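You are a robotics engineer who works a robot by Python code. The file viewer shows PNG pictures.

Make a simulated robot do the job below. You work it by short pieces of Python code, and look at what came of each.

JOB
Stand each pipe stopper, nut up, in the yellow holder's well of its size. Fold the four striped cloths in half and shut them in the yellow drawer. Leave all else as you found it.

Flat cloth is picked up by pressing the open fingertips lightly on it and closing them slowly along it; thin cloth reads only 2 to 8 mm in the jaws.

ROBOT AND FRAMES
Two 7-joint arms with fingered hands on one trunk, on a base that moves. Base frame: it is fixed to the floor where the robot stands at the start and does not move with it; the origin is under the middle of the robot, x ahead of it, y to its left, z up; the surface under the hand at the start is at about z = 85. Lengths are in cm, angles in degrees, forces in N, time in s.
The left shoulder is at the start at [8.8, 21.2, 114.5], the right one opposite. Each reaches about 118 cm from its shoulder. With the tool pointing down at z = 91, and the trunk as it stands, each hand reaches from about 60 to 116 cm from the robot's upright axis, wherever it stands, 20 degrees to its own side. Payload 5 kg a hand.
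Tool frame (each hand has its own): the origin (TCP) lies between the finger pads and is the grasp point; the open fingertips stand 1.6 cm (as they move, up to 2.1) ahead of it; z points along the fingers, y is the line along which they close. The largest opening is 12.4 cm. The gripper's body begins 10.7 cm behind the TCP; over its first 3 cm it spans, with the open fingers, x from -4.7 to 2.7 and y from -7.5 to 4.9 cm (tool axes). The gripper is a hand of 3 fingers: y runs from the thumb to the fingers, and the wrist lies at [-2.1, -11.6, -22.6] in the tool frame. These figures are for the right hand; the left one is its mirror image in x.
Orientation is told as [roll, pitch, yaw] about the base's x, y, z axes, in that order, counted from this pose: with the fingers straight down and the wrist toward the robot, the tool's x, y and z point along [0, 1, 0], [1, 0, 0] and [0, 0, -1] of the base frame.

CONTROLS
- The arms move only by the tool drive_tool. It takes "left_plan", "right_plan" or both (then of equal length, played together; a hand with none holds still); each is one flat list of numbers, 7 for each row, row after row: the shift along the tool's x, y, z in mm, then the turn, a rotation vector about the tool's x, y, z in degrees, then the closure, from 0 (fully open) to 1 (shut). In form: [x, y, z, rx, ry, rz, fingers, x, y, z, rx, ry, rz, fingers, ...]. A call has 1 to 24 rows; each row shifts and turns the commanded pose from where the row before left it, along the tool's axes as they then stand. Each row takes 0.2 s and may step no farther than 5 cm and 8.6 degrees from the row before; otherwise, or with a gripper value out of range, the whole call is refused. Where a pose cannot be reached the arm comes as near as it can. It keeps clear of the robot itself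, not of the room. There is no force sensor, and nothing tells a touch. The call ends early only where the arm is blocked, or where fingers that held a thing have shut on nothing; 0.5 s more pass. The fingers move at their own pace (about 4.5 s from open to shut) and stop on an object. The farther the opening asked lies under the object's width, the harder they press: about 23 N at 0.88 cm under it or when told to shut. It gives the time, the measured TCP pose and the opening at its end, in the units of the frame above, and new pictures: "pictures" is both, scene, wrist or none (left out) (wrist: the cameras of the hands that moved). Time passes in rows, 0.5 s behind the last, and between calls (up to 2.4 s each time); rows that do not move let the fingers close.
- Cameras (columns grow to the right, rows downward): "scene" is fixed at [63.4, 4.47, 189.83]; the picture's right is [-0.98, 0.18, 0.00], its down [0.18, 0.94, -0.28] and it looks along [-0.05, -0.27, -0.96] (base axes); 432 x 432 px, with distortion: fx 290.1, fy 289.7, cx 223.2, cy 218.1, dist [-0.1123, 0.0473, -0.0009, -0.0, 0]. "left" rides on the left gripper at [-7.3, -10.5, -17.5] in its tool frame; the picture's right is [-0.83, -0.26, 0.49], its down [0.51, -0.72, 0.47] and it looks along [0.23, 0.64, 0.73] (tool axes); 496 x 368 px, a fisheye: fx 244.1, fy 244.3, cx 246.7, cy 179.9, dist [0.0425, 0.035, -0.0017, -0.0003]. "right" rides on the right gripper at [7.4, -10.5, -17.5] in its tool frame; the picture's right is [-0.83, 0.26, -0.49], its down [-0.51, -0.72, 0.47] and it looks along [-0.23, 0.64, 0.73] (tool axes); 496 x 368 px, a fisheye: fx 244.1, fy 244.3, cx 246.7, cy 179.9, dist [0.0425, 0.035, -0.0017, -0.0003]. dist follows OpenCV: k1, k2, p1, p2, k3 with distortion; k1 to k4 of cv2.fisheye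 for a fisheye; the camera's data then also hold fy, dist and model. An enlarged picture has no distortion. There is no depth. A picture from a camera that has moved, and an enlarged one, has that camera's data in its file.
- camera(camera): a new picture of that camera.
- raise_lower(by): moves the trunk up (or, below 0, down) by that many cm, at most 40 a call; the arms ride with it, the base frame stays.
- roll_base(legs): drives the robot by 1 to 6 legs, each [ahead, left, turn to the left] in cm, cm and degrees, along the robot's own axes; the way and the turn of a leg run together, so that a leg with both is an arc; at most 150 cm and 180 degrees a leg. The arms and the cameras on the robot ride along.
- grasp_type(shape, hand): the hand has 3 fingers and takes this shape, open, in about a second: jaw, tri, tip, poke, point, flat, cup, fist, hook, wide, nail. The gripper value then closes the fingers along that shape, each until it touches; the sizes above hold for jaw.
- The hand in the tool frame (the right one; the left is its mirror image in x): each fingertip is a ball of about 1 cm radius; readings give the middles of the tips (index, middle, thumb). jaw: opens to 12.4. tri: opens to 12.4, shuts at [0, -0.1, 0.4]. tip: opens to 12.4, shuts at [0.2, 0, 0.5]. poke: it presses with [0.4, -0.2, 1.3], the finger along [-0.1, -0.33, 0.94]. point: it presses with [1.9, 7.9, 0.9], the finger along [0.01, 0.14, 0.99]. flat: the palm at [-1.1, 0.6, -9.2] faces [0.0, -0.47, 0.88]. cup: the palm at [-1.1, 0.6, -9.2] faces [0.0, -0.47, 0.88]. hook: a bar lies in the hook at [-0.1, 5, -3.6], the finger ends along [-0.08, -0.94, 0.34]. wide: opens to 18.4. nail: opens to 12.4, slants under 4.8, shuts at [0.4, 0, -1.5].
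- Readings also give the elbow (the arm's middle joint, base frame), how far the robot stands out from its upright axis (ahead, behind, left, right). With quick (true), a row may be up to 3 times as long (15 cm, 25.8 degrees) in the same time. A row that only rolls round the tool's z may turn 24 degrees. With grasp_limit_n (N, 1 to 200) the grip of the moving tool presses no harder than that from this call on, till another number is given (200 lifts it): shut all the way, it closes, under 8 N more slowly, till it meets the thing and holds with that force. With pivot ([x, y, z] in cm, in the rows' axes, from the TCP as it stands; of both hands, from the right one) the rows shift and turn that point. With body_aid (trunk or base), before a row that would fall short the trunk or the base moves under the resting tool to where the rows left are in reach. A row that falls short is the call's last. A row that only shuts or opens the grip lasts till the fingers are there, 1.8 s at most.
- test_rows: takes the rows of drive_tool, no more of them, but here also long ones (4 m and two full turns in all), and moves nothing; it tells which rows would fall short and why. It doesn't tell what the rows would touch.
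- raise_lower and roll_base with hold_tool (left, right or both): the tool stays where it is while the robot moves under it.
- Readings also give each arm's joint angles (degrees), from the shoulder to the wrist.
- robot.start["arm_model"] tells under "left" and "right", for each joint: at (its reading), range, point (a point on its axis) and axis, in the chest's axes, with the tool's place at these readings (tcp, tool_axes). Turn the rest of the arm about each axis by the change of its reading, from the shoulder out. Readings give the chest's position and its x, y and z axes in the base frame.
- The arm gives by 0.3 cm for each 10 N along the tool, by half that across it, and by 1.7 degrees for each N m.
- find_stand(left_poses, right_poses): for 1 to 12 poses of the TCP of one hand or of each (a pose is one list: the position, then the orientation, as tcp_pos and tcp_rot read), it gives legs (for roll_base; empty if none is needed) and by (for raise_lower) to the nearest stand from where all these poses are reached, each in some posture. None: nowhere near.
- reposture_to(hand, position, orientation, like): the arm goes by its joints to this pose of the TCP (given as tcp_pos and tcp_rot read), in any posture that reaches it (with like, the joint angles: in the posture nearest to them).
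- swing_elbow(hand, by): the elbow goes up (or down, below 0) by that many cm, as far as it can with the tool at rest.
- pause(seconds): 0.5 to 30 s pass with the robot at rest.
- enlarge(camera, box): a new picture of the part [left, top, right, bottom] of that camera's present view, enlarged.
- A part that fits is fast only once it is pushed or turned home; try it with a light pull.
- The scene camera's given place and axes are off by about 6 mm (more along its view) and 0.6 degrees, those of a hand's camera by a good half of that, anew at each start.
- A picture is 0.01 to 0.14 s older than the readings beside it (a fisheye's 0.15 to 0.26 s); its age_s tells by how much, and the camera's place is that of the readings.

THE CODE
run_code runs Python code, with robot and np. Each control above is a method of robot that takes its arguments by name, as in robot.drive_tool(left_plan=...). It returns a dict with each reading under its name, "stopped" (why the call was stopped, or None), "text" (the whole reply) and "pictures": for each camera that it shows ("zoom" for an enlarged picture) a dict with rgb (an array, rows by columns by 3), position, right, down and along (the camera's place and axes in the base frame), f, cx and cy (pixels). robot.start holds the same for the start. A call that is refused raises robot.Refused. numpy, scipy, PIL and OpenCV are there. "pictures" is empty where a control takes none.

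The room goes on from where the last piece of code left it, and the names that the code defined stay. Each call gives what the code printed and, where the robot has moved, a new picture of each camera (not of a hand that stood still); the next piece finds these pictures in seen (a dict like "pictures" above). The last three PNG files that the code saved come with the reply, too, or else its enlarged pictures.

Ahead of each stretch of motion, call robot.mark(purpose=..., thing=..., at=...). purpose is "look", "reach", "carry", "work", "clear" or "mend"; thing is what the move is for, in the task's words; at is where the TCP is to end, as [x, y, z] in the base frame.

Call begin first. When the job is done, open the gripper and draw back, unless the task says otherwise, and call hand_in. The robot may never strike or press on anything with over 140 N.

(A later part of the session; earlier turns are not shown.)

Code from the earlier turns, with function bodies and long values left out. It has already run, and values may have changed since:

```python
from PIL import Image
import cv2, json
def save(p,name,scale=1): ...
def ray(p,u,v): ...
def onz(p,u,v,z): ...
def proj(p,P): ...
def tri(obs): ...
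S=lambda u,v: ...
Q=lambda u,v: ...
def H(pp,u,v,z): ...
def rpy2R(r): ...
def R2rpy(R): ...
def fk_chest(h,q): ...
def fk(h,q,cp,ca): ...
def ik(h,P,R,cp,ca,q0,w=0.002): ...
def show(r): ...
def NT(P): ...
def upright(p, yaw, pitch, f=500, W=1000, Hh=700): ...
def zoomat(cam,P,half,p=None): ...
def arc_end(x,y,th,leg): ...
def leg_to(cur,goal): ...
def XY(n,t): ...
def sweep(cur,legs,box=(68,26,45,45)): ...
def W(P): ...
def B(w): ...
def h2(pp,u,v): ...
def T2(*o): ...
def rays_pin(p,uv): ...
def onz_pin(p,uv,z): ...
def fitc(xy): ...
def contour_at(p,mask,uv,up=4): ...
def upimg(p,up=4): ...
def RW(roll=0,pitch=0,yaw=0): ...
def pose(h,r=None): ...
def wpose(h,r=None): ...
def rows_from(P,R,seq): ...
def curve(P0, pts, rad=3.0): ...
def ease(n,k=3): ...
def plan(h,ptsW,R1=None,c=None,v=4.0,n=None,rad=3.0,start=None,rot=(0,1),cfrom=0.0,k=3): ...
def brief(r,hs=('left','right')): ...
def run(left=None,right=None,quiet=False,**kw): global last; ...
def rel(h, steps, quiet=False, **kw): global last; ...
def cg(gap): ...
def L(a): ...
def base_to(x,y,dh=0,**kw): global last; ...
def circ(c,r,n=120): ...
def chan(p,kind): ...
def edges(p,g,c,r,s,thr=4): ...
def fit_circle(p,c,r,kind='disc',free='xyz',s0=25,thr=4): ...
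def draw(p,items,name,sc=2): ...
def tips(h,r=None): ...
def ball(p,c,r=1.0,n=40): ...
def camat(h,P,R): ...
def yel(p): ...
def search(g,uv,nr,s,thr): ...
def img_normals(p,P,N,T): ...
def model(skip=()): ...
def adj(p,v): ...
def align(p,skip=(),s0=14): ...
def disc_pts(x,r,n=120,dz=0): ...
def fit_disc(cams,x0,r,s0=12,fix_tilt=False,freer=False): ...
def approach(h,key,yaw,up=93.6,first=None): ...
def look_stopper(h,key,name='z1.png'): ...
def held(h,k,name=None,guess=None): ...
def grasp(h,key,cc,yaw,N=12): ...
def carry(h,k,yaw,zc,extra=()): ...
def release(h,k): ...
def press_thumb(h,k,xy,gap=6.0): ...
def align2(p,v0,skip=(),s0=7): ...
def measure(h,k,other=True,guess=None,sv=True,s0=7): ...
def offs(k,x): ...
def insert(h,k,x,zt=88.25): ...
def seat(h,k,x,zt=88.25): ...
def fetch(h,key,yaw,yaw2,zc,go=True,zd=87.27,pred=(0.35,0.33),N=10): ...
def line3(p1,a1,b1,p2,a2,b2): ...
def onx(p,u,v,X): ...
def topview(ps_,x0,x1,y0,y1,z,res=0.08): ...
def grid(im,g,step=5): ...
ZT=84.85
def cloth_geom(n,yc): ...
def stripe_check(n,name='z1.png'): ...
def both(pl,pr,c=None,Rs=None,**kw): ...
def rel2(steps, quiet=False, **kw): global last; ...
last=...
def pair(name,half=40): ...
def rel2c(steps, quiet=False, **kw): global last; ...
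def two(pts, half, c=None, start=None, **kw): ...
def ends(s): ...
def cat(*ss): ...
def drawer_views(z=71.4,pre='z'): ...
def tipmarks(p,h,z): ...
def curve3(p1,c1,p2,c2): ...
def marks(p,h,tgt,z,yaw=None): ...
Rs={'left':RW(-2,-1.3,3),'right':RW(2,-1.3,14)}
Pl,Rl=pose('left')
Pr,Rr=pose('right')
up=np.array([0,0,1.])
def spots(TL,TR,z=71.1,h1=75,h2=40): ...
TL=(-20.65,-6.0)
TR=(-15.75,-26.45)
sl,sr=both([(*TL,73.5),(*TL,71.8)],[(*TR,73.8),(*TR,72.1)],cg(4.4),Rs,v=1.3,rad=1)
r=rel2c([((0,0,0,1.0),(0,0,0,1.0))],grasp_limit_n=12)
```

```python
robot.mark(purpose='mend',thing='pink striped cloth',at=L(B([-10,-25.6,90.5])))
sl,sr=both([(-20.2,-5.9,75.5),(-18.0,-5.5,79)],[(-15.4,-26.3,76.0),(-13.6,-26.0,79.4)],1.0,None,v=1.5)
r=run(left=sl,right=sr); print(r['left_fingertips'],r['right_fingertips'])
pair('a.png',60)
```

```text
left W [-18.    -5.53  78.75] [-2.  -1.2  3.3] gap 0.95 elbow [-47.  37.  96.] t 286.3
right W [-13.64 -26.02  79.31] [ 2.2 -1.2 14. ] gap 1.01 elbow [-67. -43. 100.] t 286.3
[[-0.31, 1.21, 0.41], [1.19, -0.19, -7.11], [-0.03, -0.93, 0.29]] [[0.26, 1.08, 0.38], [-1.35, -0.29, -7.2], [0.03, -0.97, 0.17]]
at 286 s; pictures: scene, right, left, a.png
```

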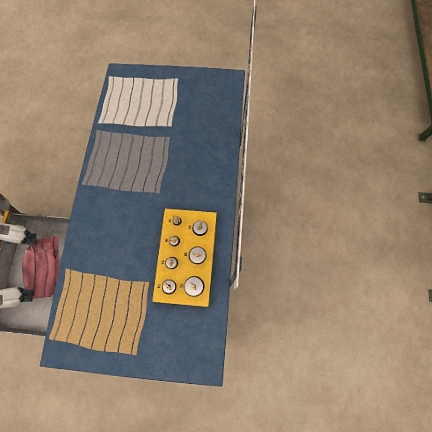

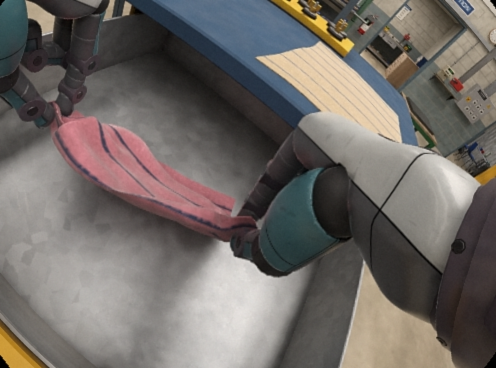

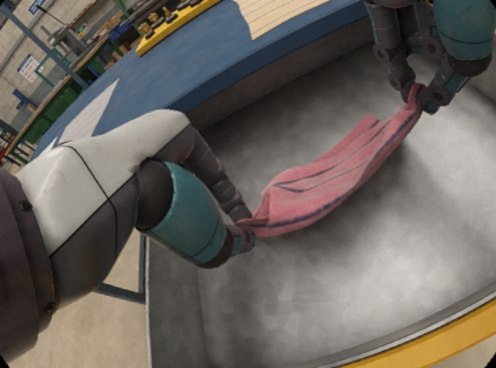

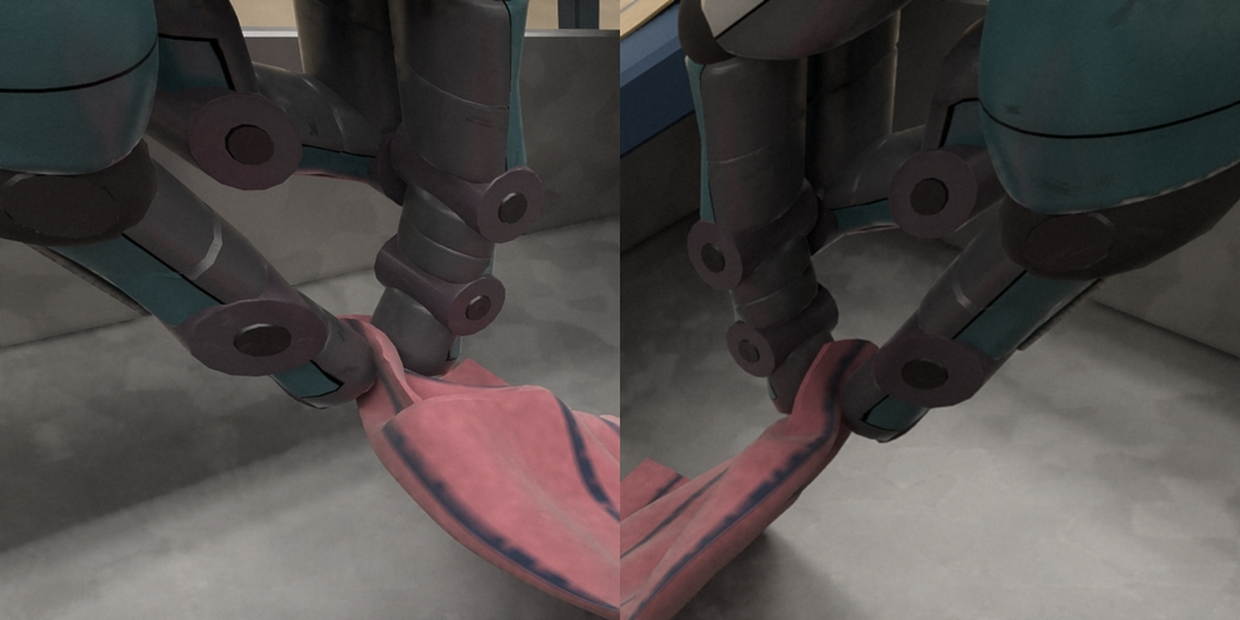

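```python
Rs={'left':RW(-2,-1,-1),'right':RW(2,-1,2)}
sl,sr=both([(-13,-4.5,90.0)],[(-13,-25.9,90.2)],1.0,Rs,v=2.5)
r=run(left=sl,right=sr); print(r['left_fingertips'],r['right_fingertips'])
def hang_views(z0=8,half=95):
    Pm=(pose('left')[0]+pose('right')[0])/2-np.array([0,0,z0])
    a=zoomat('left',Pm,half); b=zoomat('right',Pm,half); c=zoomat('scene',Pm,42)
    save(a,'a.png',2); save(b,'b.png',2); save(c,'c.png',2); return a,b,c
a,b,c=hang_views()
```

```text
left W [-12.93  -4.44  90.  ] [-2.1 -1.  -0.9] gap 0.95 elbow [-42.  38. 100.] t 290.6
right W [-13.05 -25.97  90.2 ] [ 1.9 -1.2  2.2] gap 1.01 elbow [-65. -43. 100.] t 290.6
[[-0.31, 1.21, 0.41], [1.19, -0.19, -7.11], [-0.03, -0.93, 0.29]] [[0.26, 1.08, 0.38], [-1.35, -0.29, -7.2], [0.03, -0.97, 0.17]]
at 291 s; pictures: scene, right, left, a.png, b.png, c.png
```

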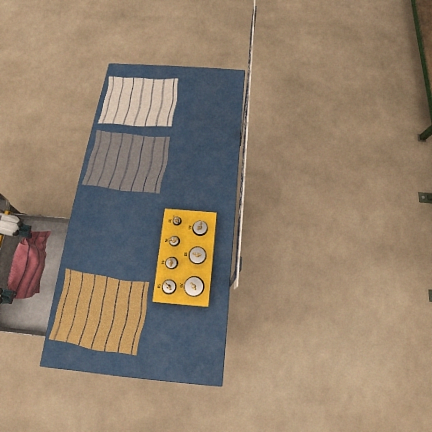

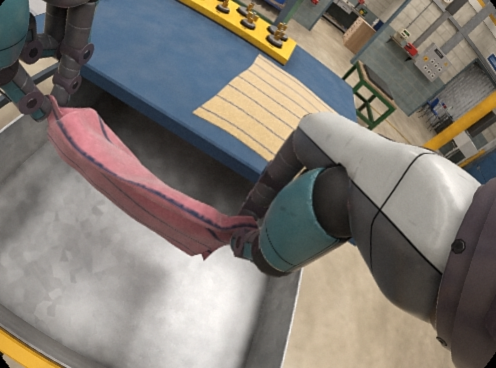

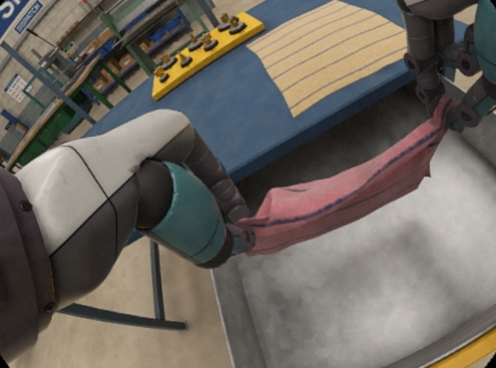

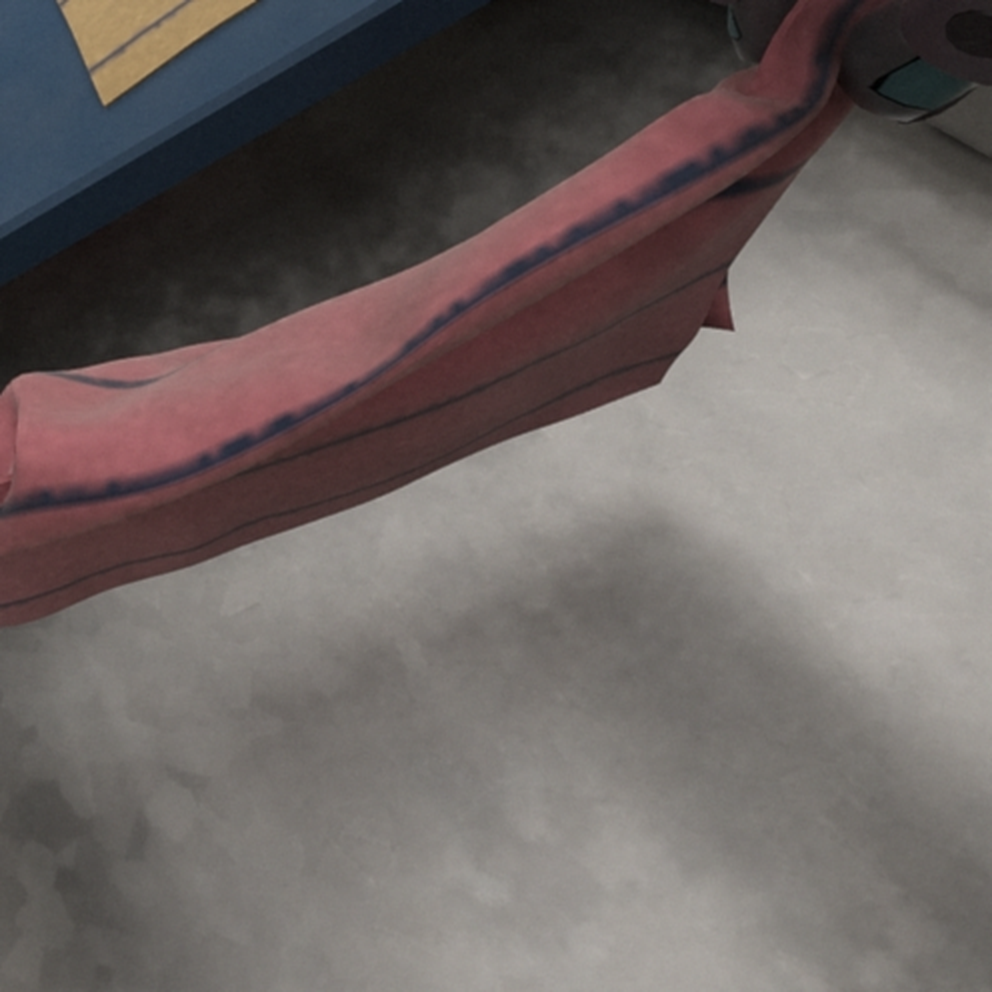

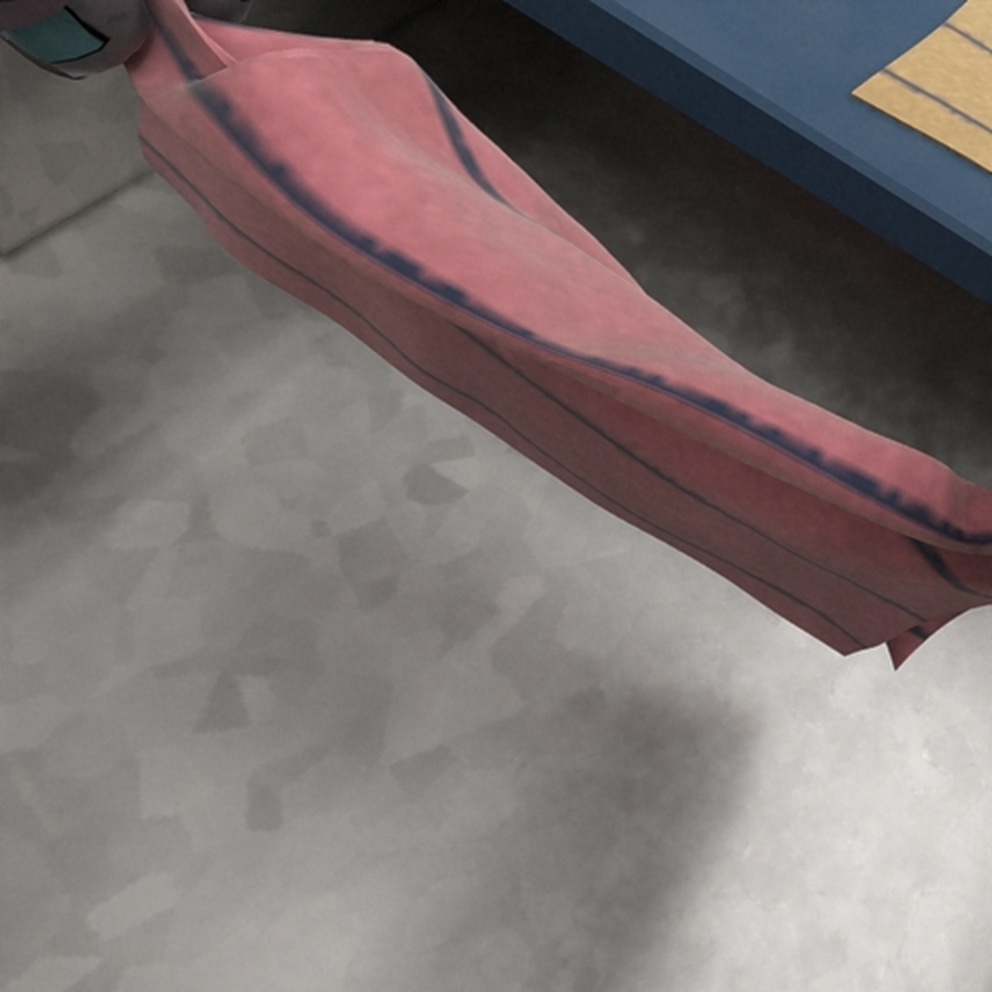

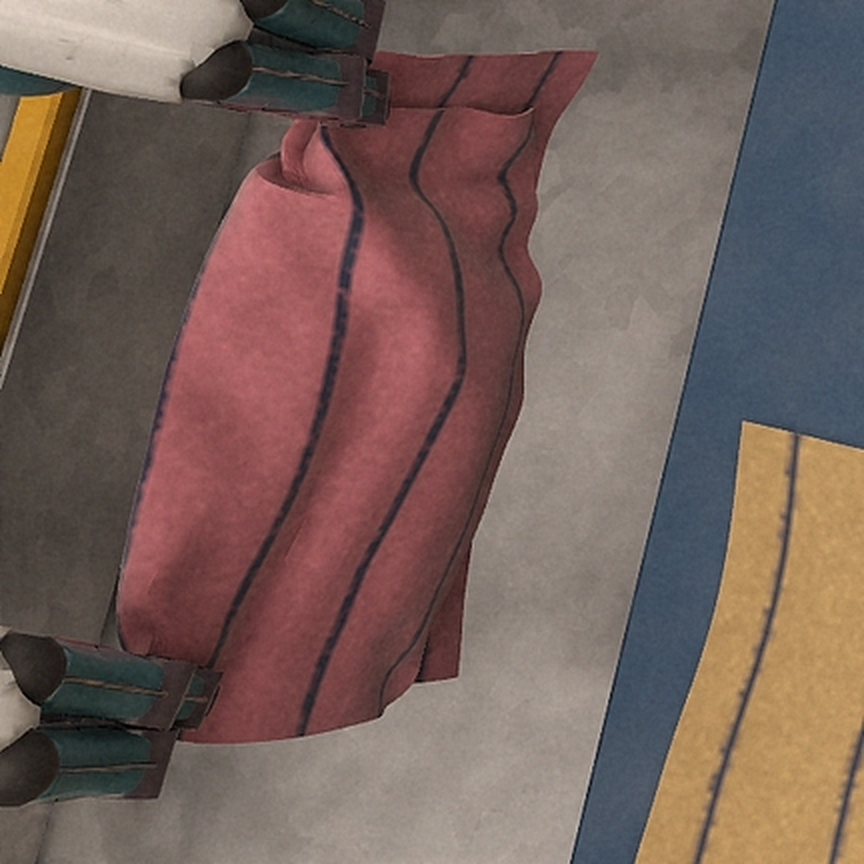

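```python
c1=zoomat('scene',B([-13,-8,77]),19); c2=zoomat('scene',B([-13,-21,77]),19)
Image.fromarray(np.hstack([c1['rgb'],c2['rgb']])).resize((1500,750),Image.LANCZOS).save('c.png')
print('near R corner',T2((a,660,383),(b,846,655)),T2((a,660,383),(b,846,655),(c,458,677)))
print('far R corner',T2((a,734,331),(b,896,670)),T2((a,734,331),(b,896,670),(c,381,716)))
```

```text
near R corner (array([-11.81, -24.78,  74.34]), array([0.05, 0.05])) (array([-12.13, -24.52,  75.2 ]), array([0.1 , 0.14, 0.05]))
far R corner (array([-12.46, -26.12,  77.14]), array([0.1, 0.1])) (array([-12.82, -25.89,  78.02]), array([0.23, 0.08, 0.16]))
at 291 s; pictures: c.png
```

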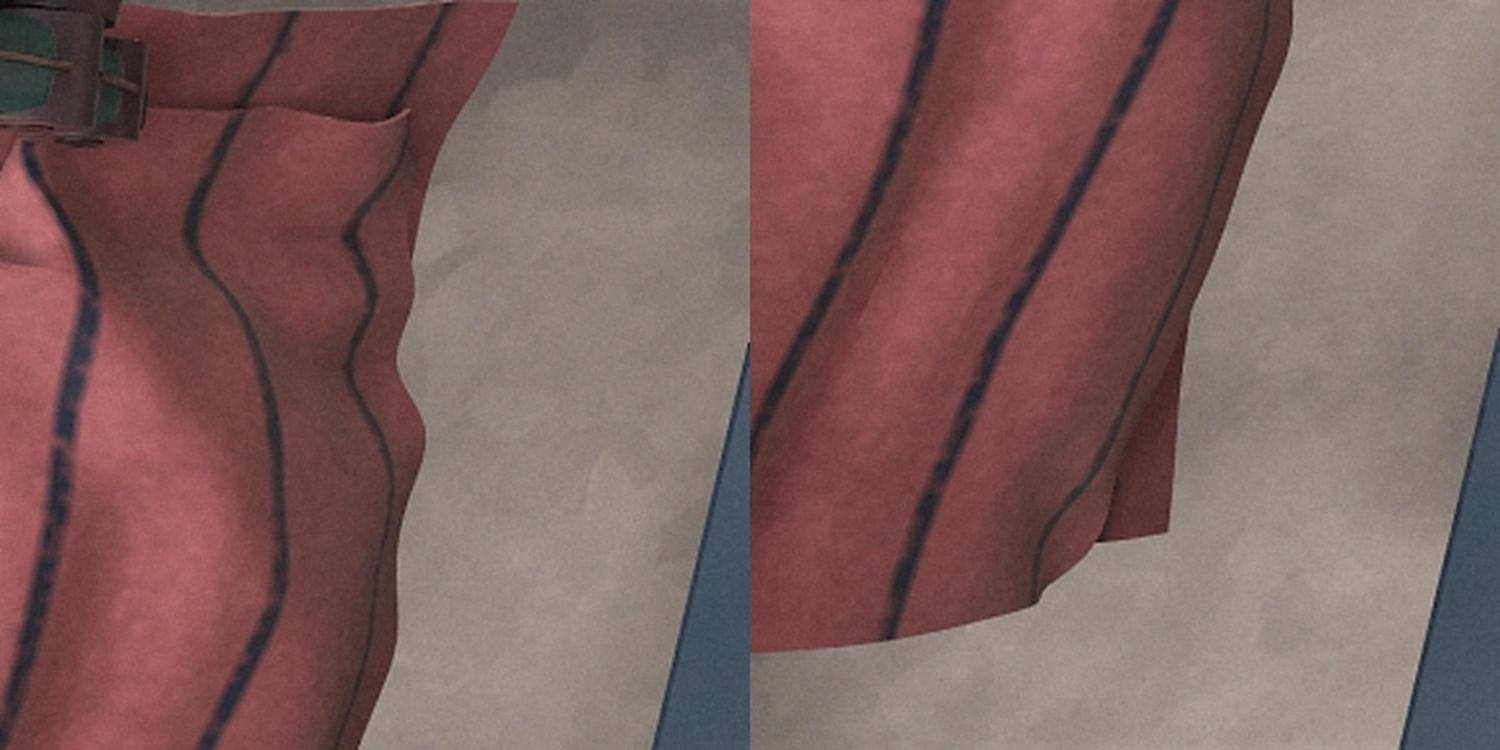

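```python
robot.mark(purpose='mend',thing='pink striped cloth',at=L(B([-13,-25.9,90.2])))
st=[(-3,0,7),(0,0,0),(6,0,-7),(0,0,0),(-6,0,7),(0,0,0),(3,0,-7),(0,0,0)]
r=rel2([(d,d,1.0) for d in st],quick=True); print(r['left_fingertips'],r['right_fingertips'])
robot.pause(seconds=1.0)
a,b,c=hang_views()
```

```text
left W [-12.96  -4.53  90.04] [-2.  -1.  -1.3] gap 0.95 elbow [-42.  38. 100.] t 293.8
right W [-13.03 -25.93  90.17] [ 1.9 -1.2  1.7] gap 1.01 elbow [-65. -43. 100.] t 293.8
[[-0.31, 1.21, 0.41], [1.19, -0.19, -7.11], [-0.03, -0.93, 0.29]] [[0.26, 1.08, 0.38], [-1.35, -0.29, -7.2], [0.03, -0.97, 0.17]]
at 295 s; pictures: scene, a.png, b.png, c.png
```

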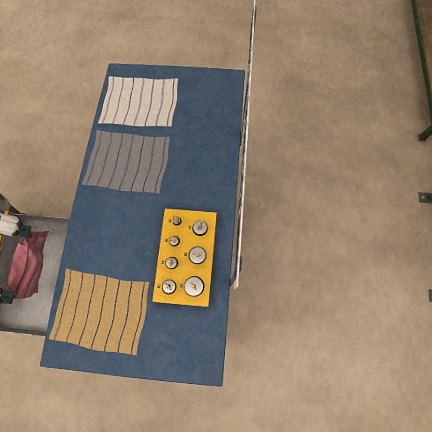

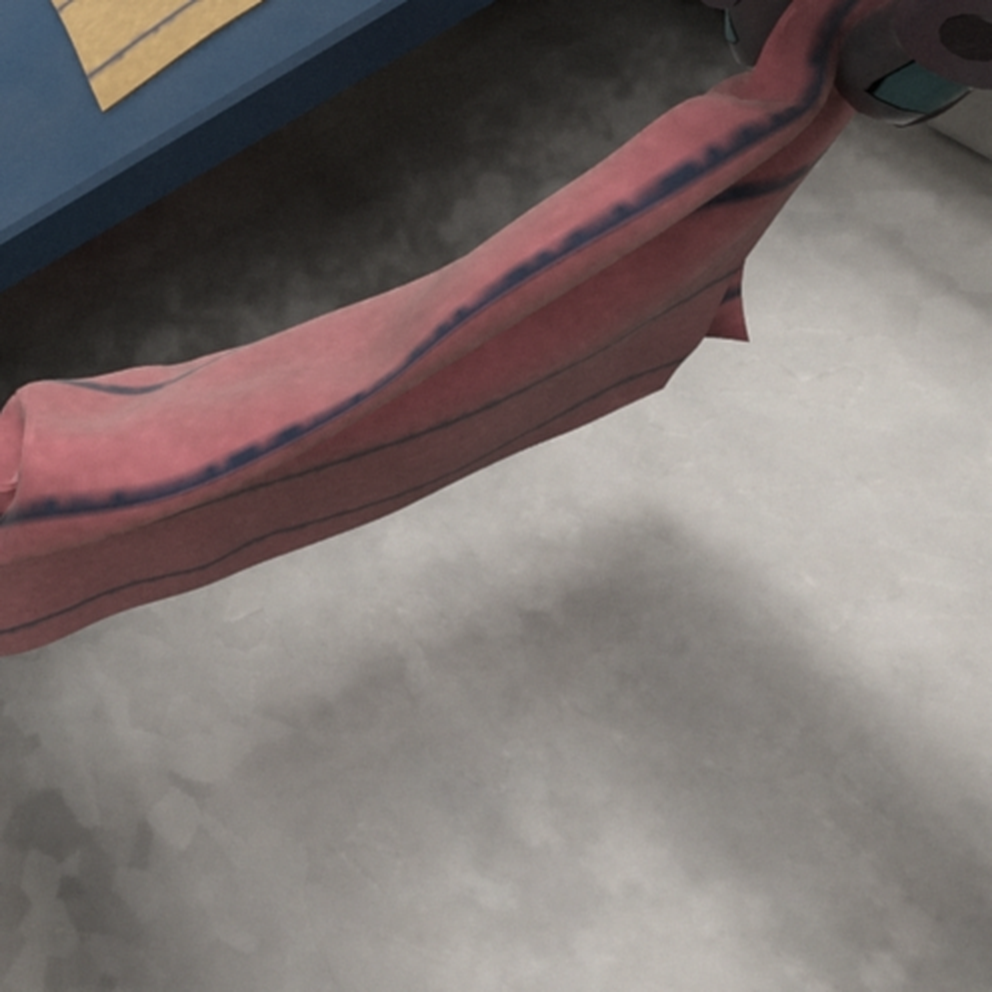

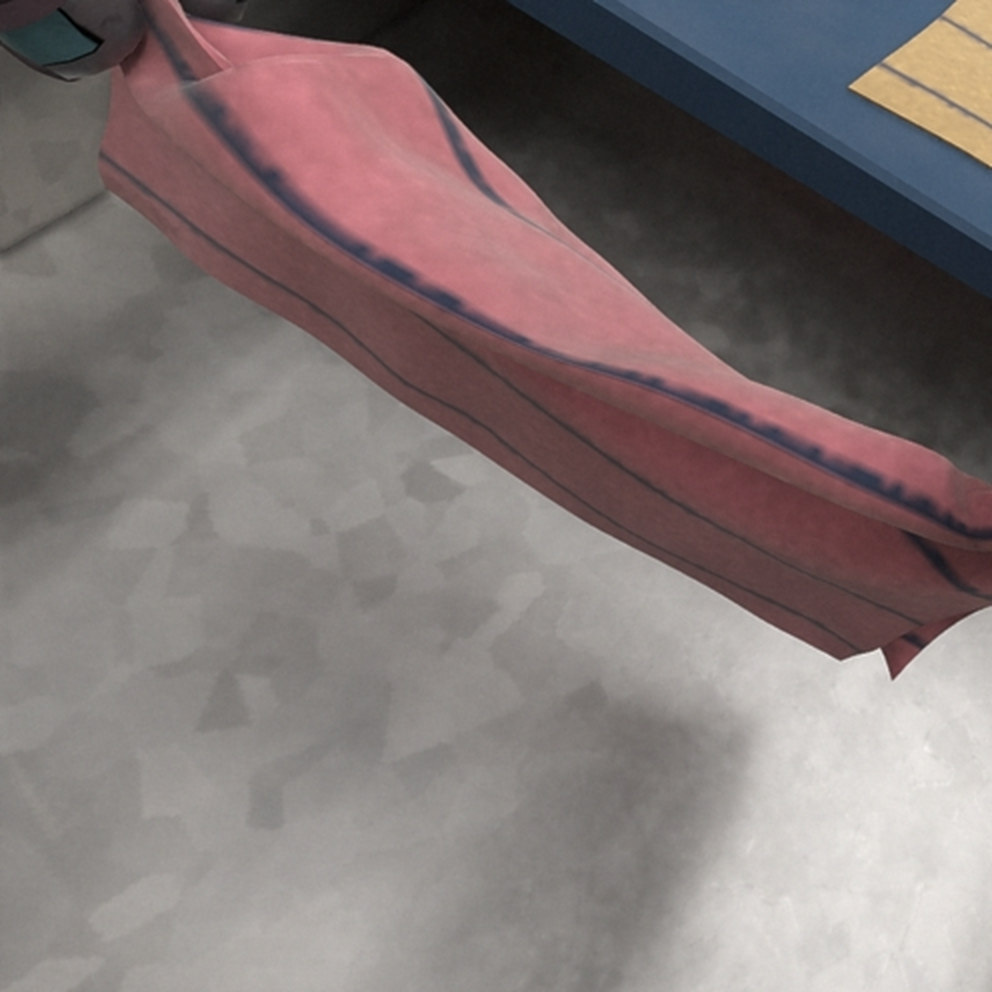

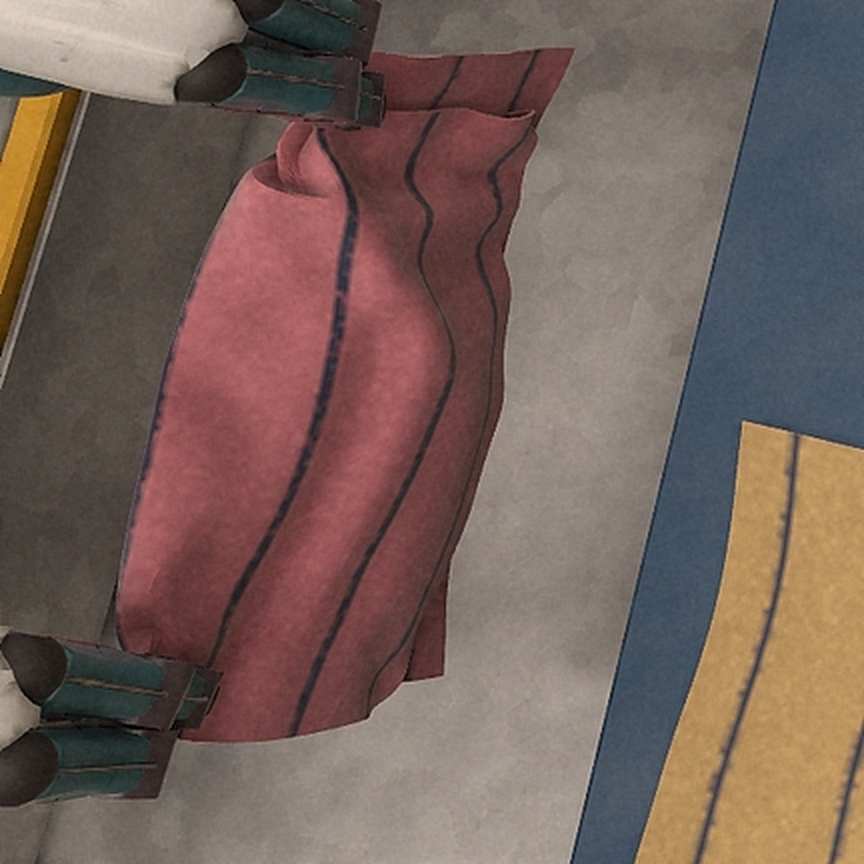

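```python
robot.mark(purpose='mend',thing='pink striped cloth',at=L(B([-18.3,-25.9,73.0])))
path=[(-3.6,90.0),(-4.0,86.6),(-16.0,74.6),(-18.3,73.0)]
sl,sr=both([(x,-4.5,z-0.25) for x,z in path],[(x,-25.9,z) for x,z in path],1.0,None,v=2.2,rad=2.0)
print(len(sl))
r=run(left=sl,right=sr); print(r['left_fingertips'],r['right_fingertips'])
pa=zoomat('right',B([-12,-15,71.2]),140); pb=zoomat('left',B([-12,-15,71.2]),140); c=zoomat('scene',B([-14,-15,72]),45)
ims=[grid(*topview(p,-25,2,-33,3,71.2,0.06)) for p in (pb,pa)]
Image.fromarray(np.hstack(ims)).save('b.png'); save(c,'c.png',2); pair('a.png',70)
```

```text
17
left W [-18.37  -4.49  72.81] [-2.1 -1.  -1.4] gap 0.95 elbow [-49.  39.  95.] t 298.9
right W [-18.3  -25.88  73.01] [ 1.9 -1.2  1.8] gap 1.01 elbow [-73. -40.  97.] t 298.9
[[-0.31, 1.21, 0.41], [1.19, -0.19, -7.11], [-0.03, -0.93, 0.29]] [[0.26, 1.08, 0.38], [-1.35, -0.29, -7.2], [0.03, -0.97, 0.17]]
at 299 s; pictures: scene, right, left, b.png, c.png, a.png
```

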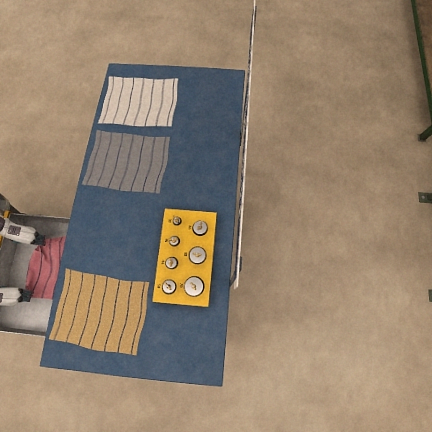

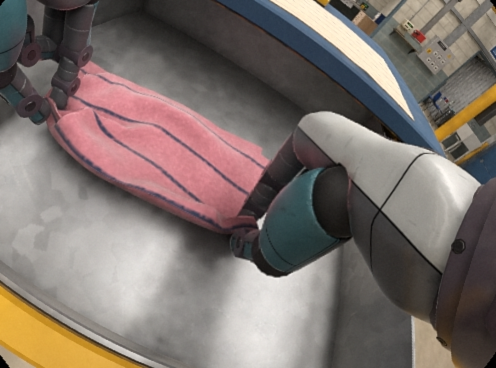

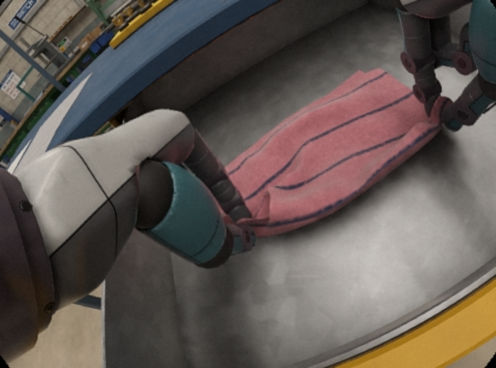

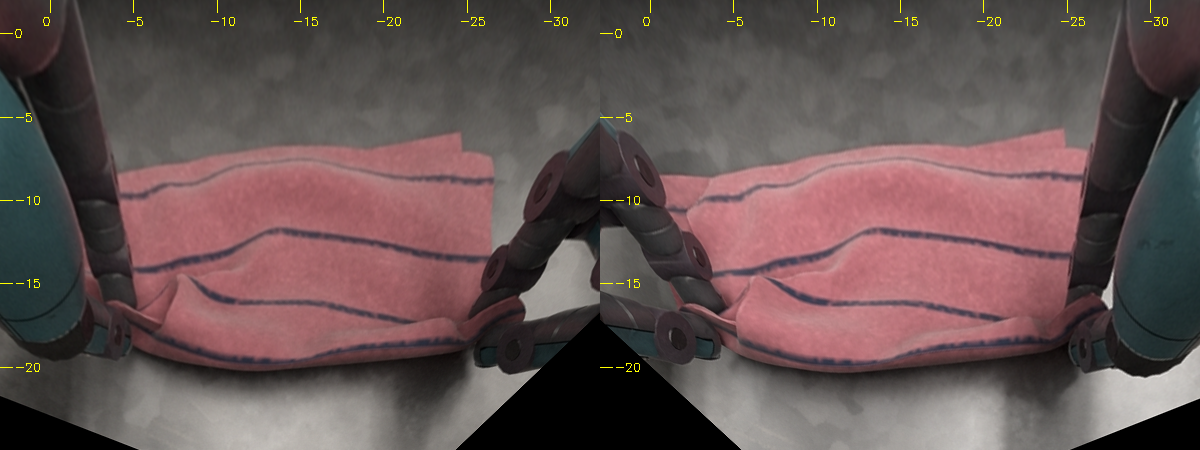

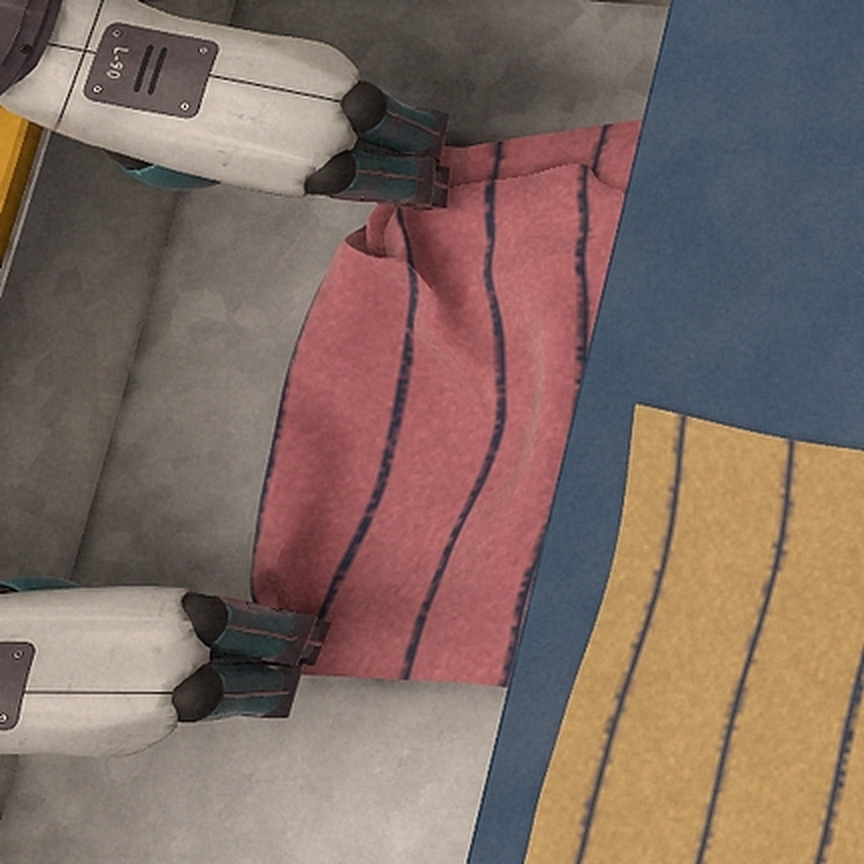

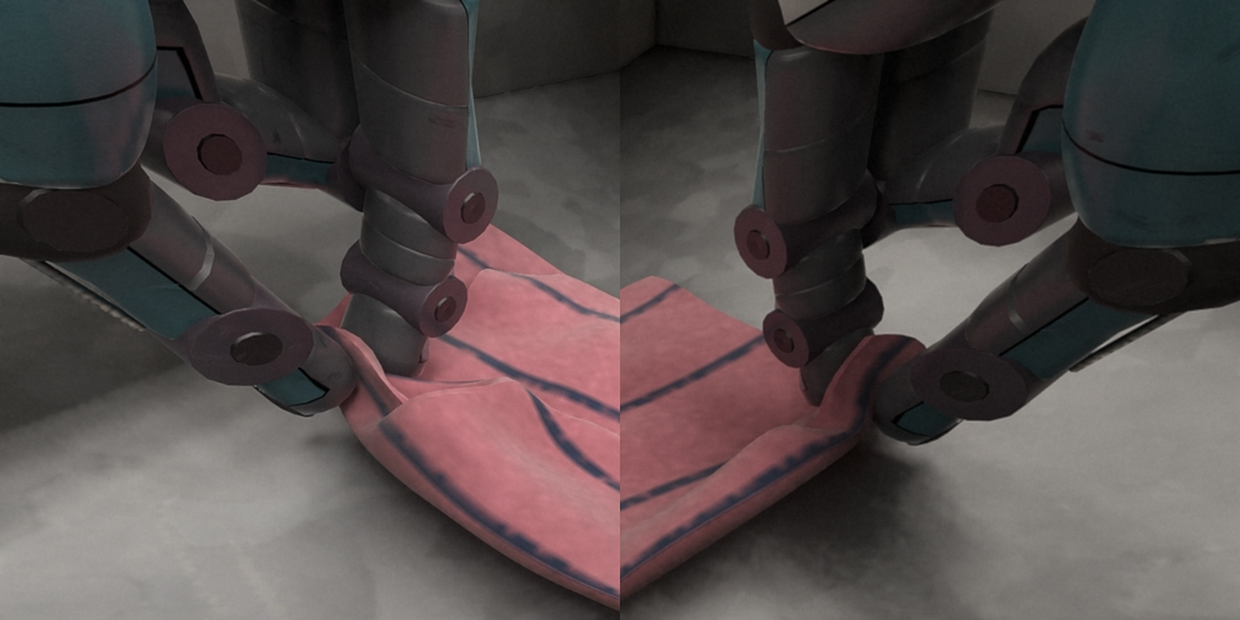

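```python
robot.mark(purpose='clear',thing='pink striped cloth',at=L(B([-20.5,-25.9,79.0])))
st=[((-0.6,0,0),cg(1.8)),((-0.8,0,0),cg(3.0)),((-0.8,0,0.1),cg(3.6))]
r=rel2([(d,d,c_) for d,c_ in st],quiet=True)
pair('a.png',60)
r=rel2([((-0.3,0,1.0),(-0.3,0,1.0),cg(3.6)),((0,0,2.5),(0,0,2.5),cg(3.6)),((0.3,0,2.5),(0.3,0,2.5),cg(3.6))])
pa=zoomat('right',B([-12,-15,71.2]),140); pb=zoomat('left',B([-12,-15,71.2]),140); c=zoomat('scene',B([-14,-15,72]),45)
ims=[grid(*topview(p,-25,2,-33,3,71.2,0.06)) for p in (pb,pa)]
Image.fromarray(np.hstack(ims)).save('b.png'); save(c,'c.png',2)
```

```text
left W [-20.63  -4.58  78.77] [-2.2 -0.9 -0.9] gap 3.58 elbow [-49.  39.  95.] t 301.2
right W [-20.5  -25.94  79.06] [ 1.9 -1.2  1.7] gap 3.5 elbow [-75. -42.  99.] t 301.2
at 301 s; pictures: scene, right, left, a.png, b.png, c.png
```

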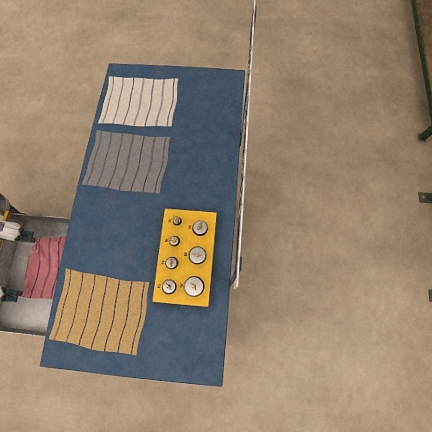

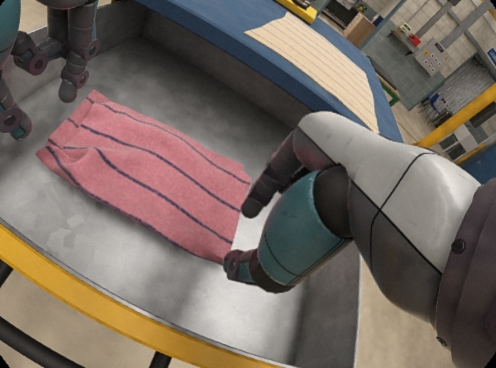

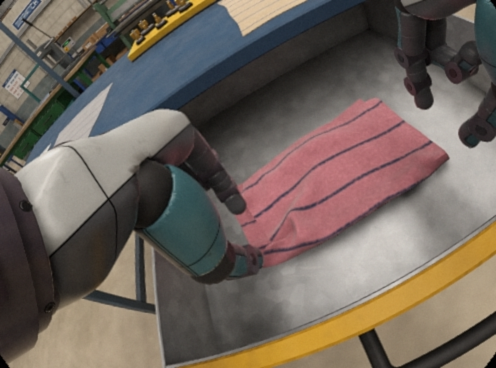

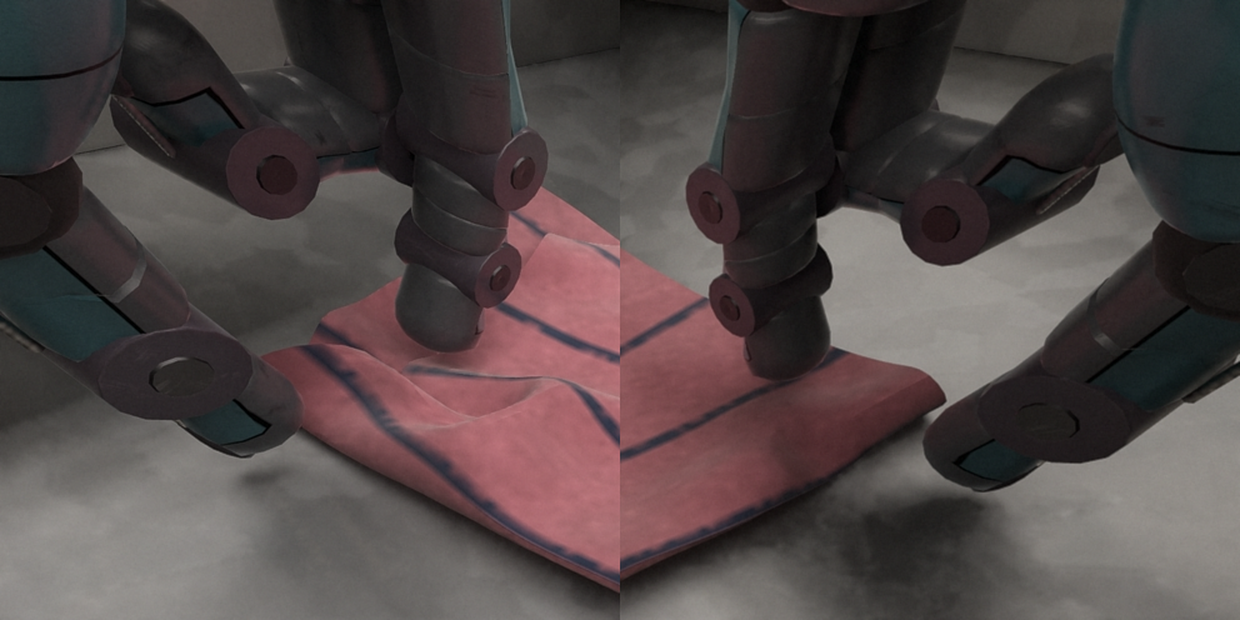

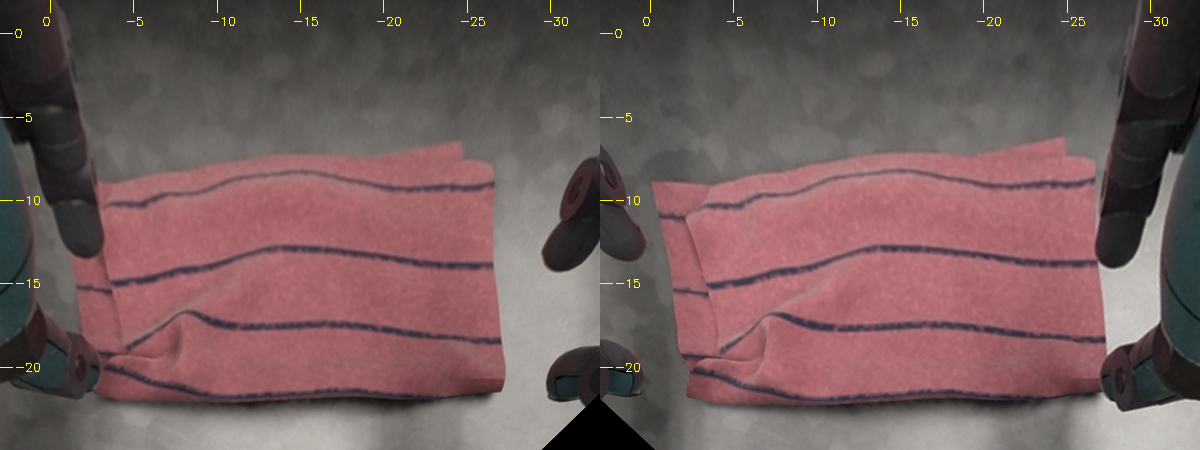

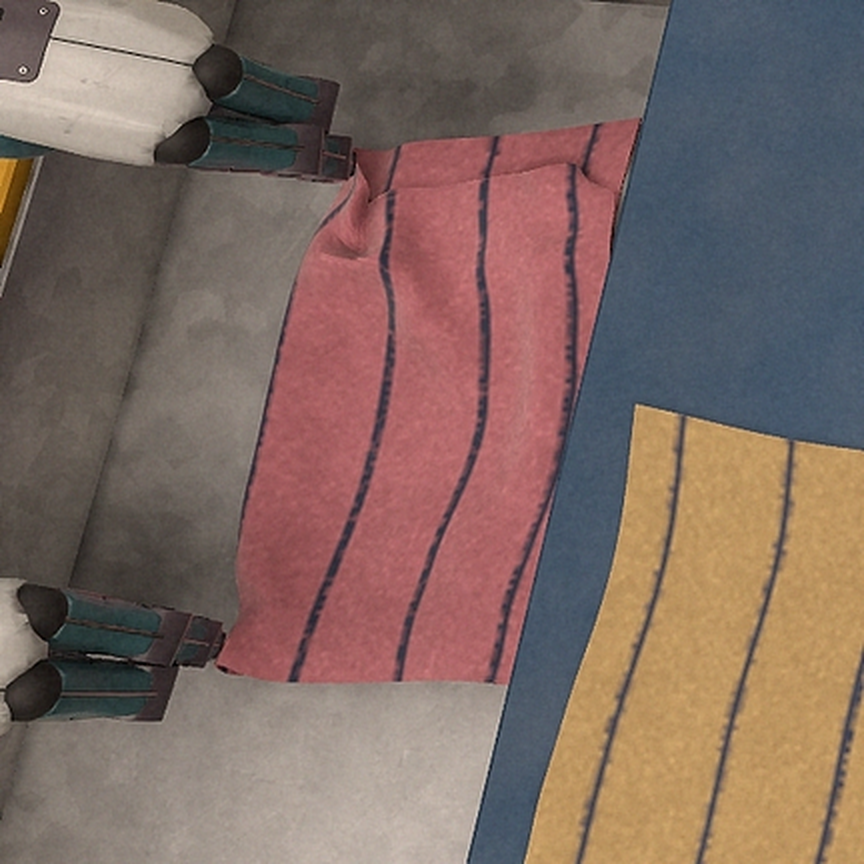

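```python
c=zoomat('scene',B([17.5,31,ZT]),55)
im,g=topview(c,-1,37,14,47,ZT,0.04); Image.fromarray(grid(im,g)).save('a.png')
Rs={'left':RW(-2,-0.5,0),'right':RW(2,-0.6,0)}
sl,sr=both([(-18,-2,91),(0,18,95),(18.3,42.0,91),(18.3,42.0,86)],[(-18,-23.5,91),(0,-4,95),(17.2,19.0,91),(17.2,19.0,86)],cg(3.6),Rs,v=10,rad=6)
t=robot.test_rows(left_plan=[float(x) for x in rows_from(*pose('left'),sl).ravel()],right_plan=[float(x) for x in rows_from(*pose('right'),sr).ravel()])
print(len(sl),t['text'][:1200]); print(last['stands out'],last['trunk travel left (down, up)'])
```

```text
10 every row is in reach
left fingertips at the last pose, as now bent (base frame): [[86.0, -66.1, 85.7], [88.6, -68.5, 91.8], [91.4, -67.7, 85.8]]
right fingertips at the last pose, as now bent (base frame): [[93.3, -44.8, 85.6], [96.7, -44.2, 91.7], [98.7, -46.2, 85.8]]
[62.0, 26.0, 37.0, 62.0] [-53.7, 2.7]
at 301 s; pictures: scene, a.png
```

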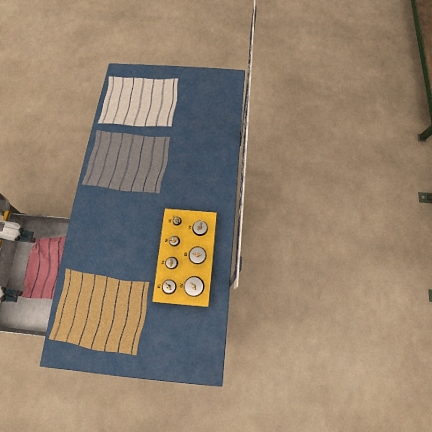

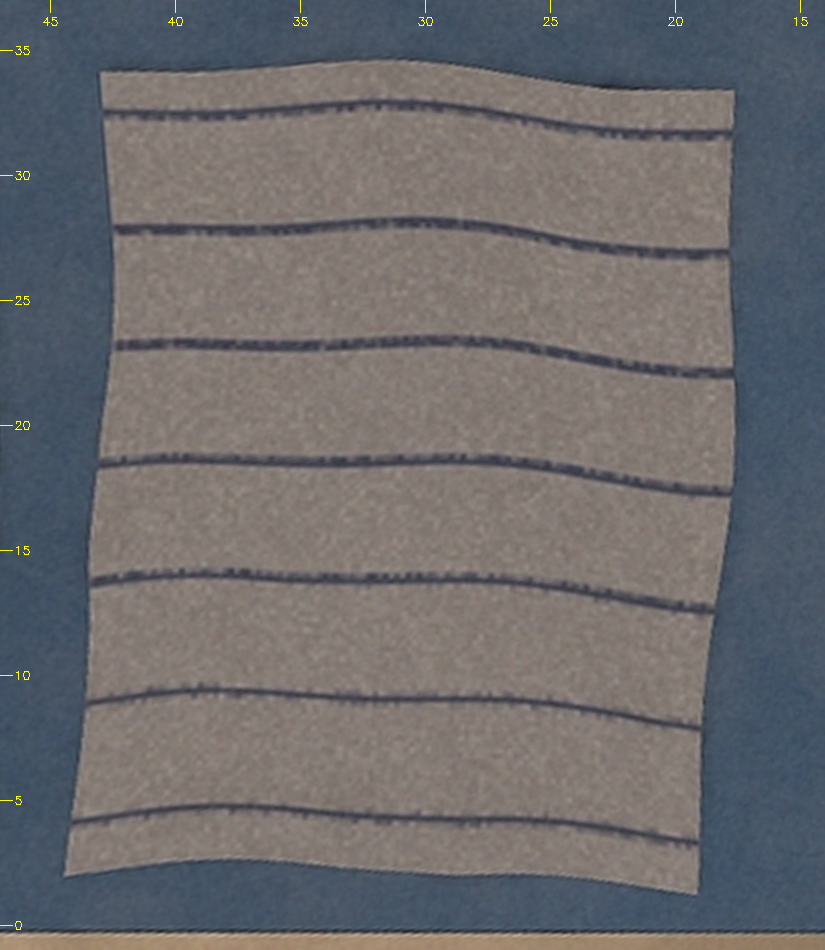

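```python
TL=(18.85,41.6); TR=(18.2,19.5)
robot.mark(purpose='reach',thing='grey striped cloth',at=L(B([*TR,86.3])))
Rs={'left':RW(-2,-0.4,-3),'right':RW(2,-0.7,-3)}
sl,sr=both([(-18,-2,91),(2,22,95),(TL[0]-0.5,TL[1]-0.5,92.5),(*TL,89)],[(-18,-23.5,91),(2,0,95),(TR[0]-0.5,TR[1]-0.5,92.5),(*TR,89.3)],cg(3.6),Rs,v=4.5,rad=7)
print(len(sl))
r=run(left=sl,right=sr); print(r['left_fingertips'],r['right_fingertips'])
a,a2,b,b2=spots(TL,TR,ZT)
```

```text
18
left W [19.07 41.51 89.13] [-2.  -0.2 -3.1] gap 3.58 elbow [-36.  51. 113.] t 305.3
right W [17.99 19.68 89.42] [ 2.  -0.7 -2.8] gap 3.5 elbow [-31.  -7. 113.] t 305.3
[[-0.12, 2.72, 0.5], [1.4, -0.48, -5.67], [-0.07, -2.88, 0.37]] [[0.12, 2.73, 0.55], [-1.24, -0.4, -5.68], [-0.05, -2.93, 0.33]]
at 305 s; pictures: scene, right, left, a.png, b.png
```

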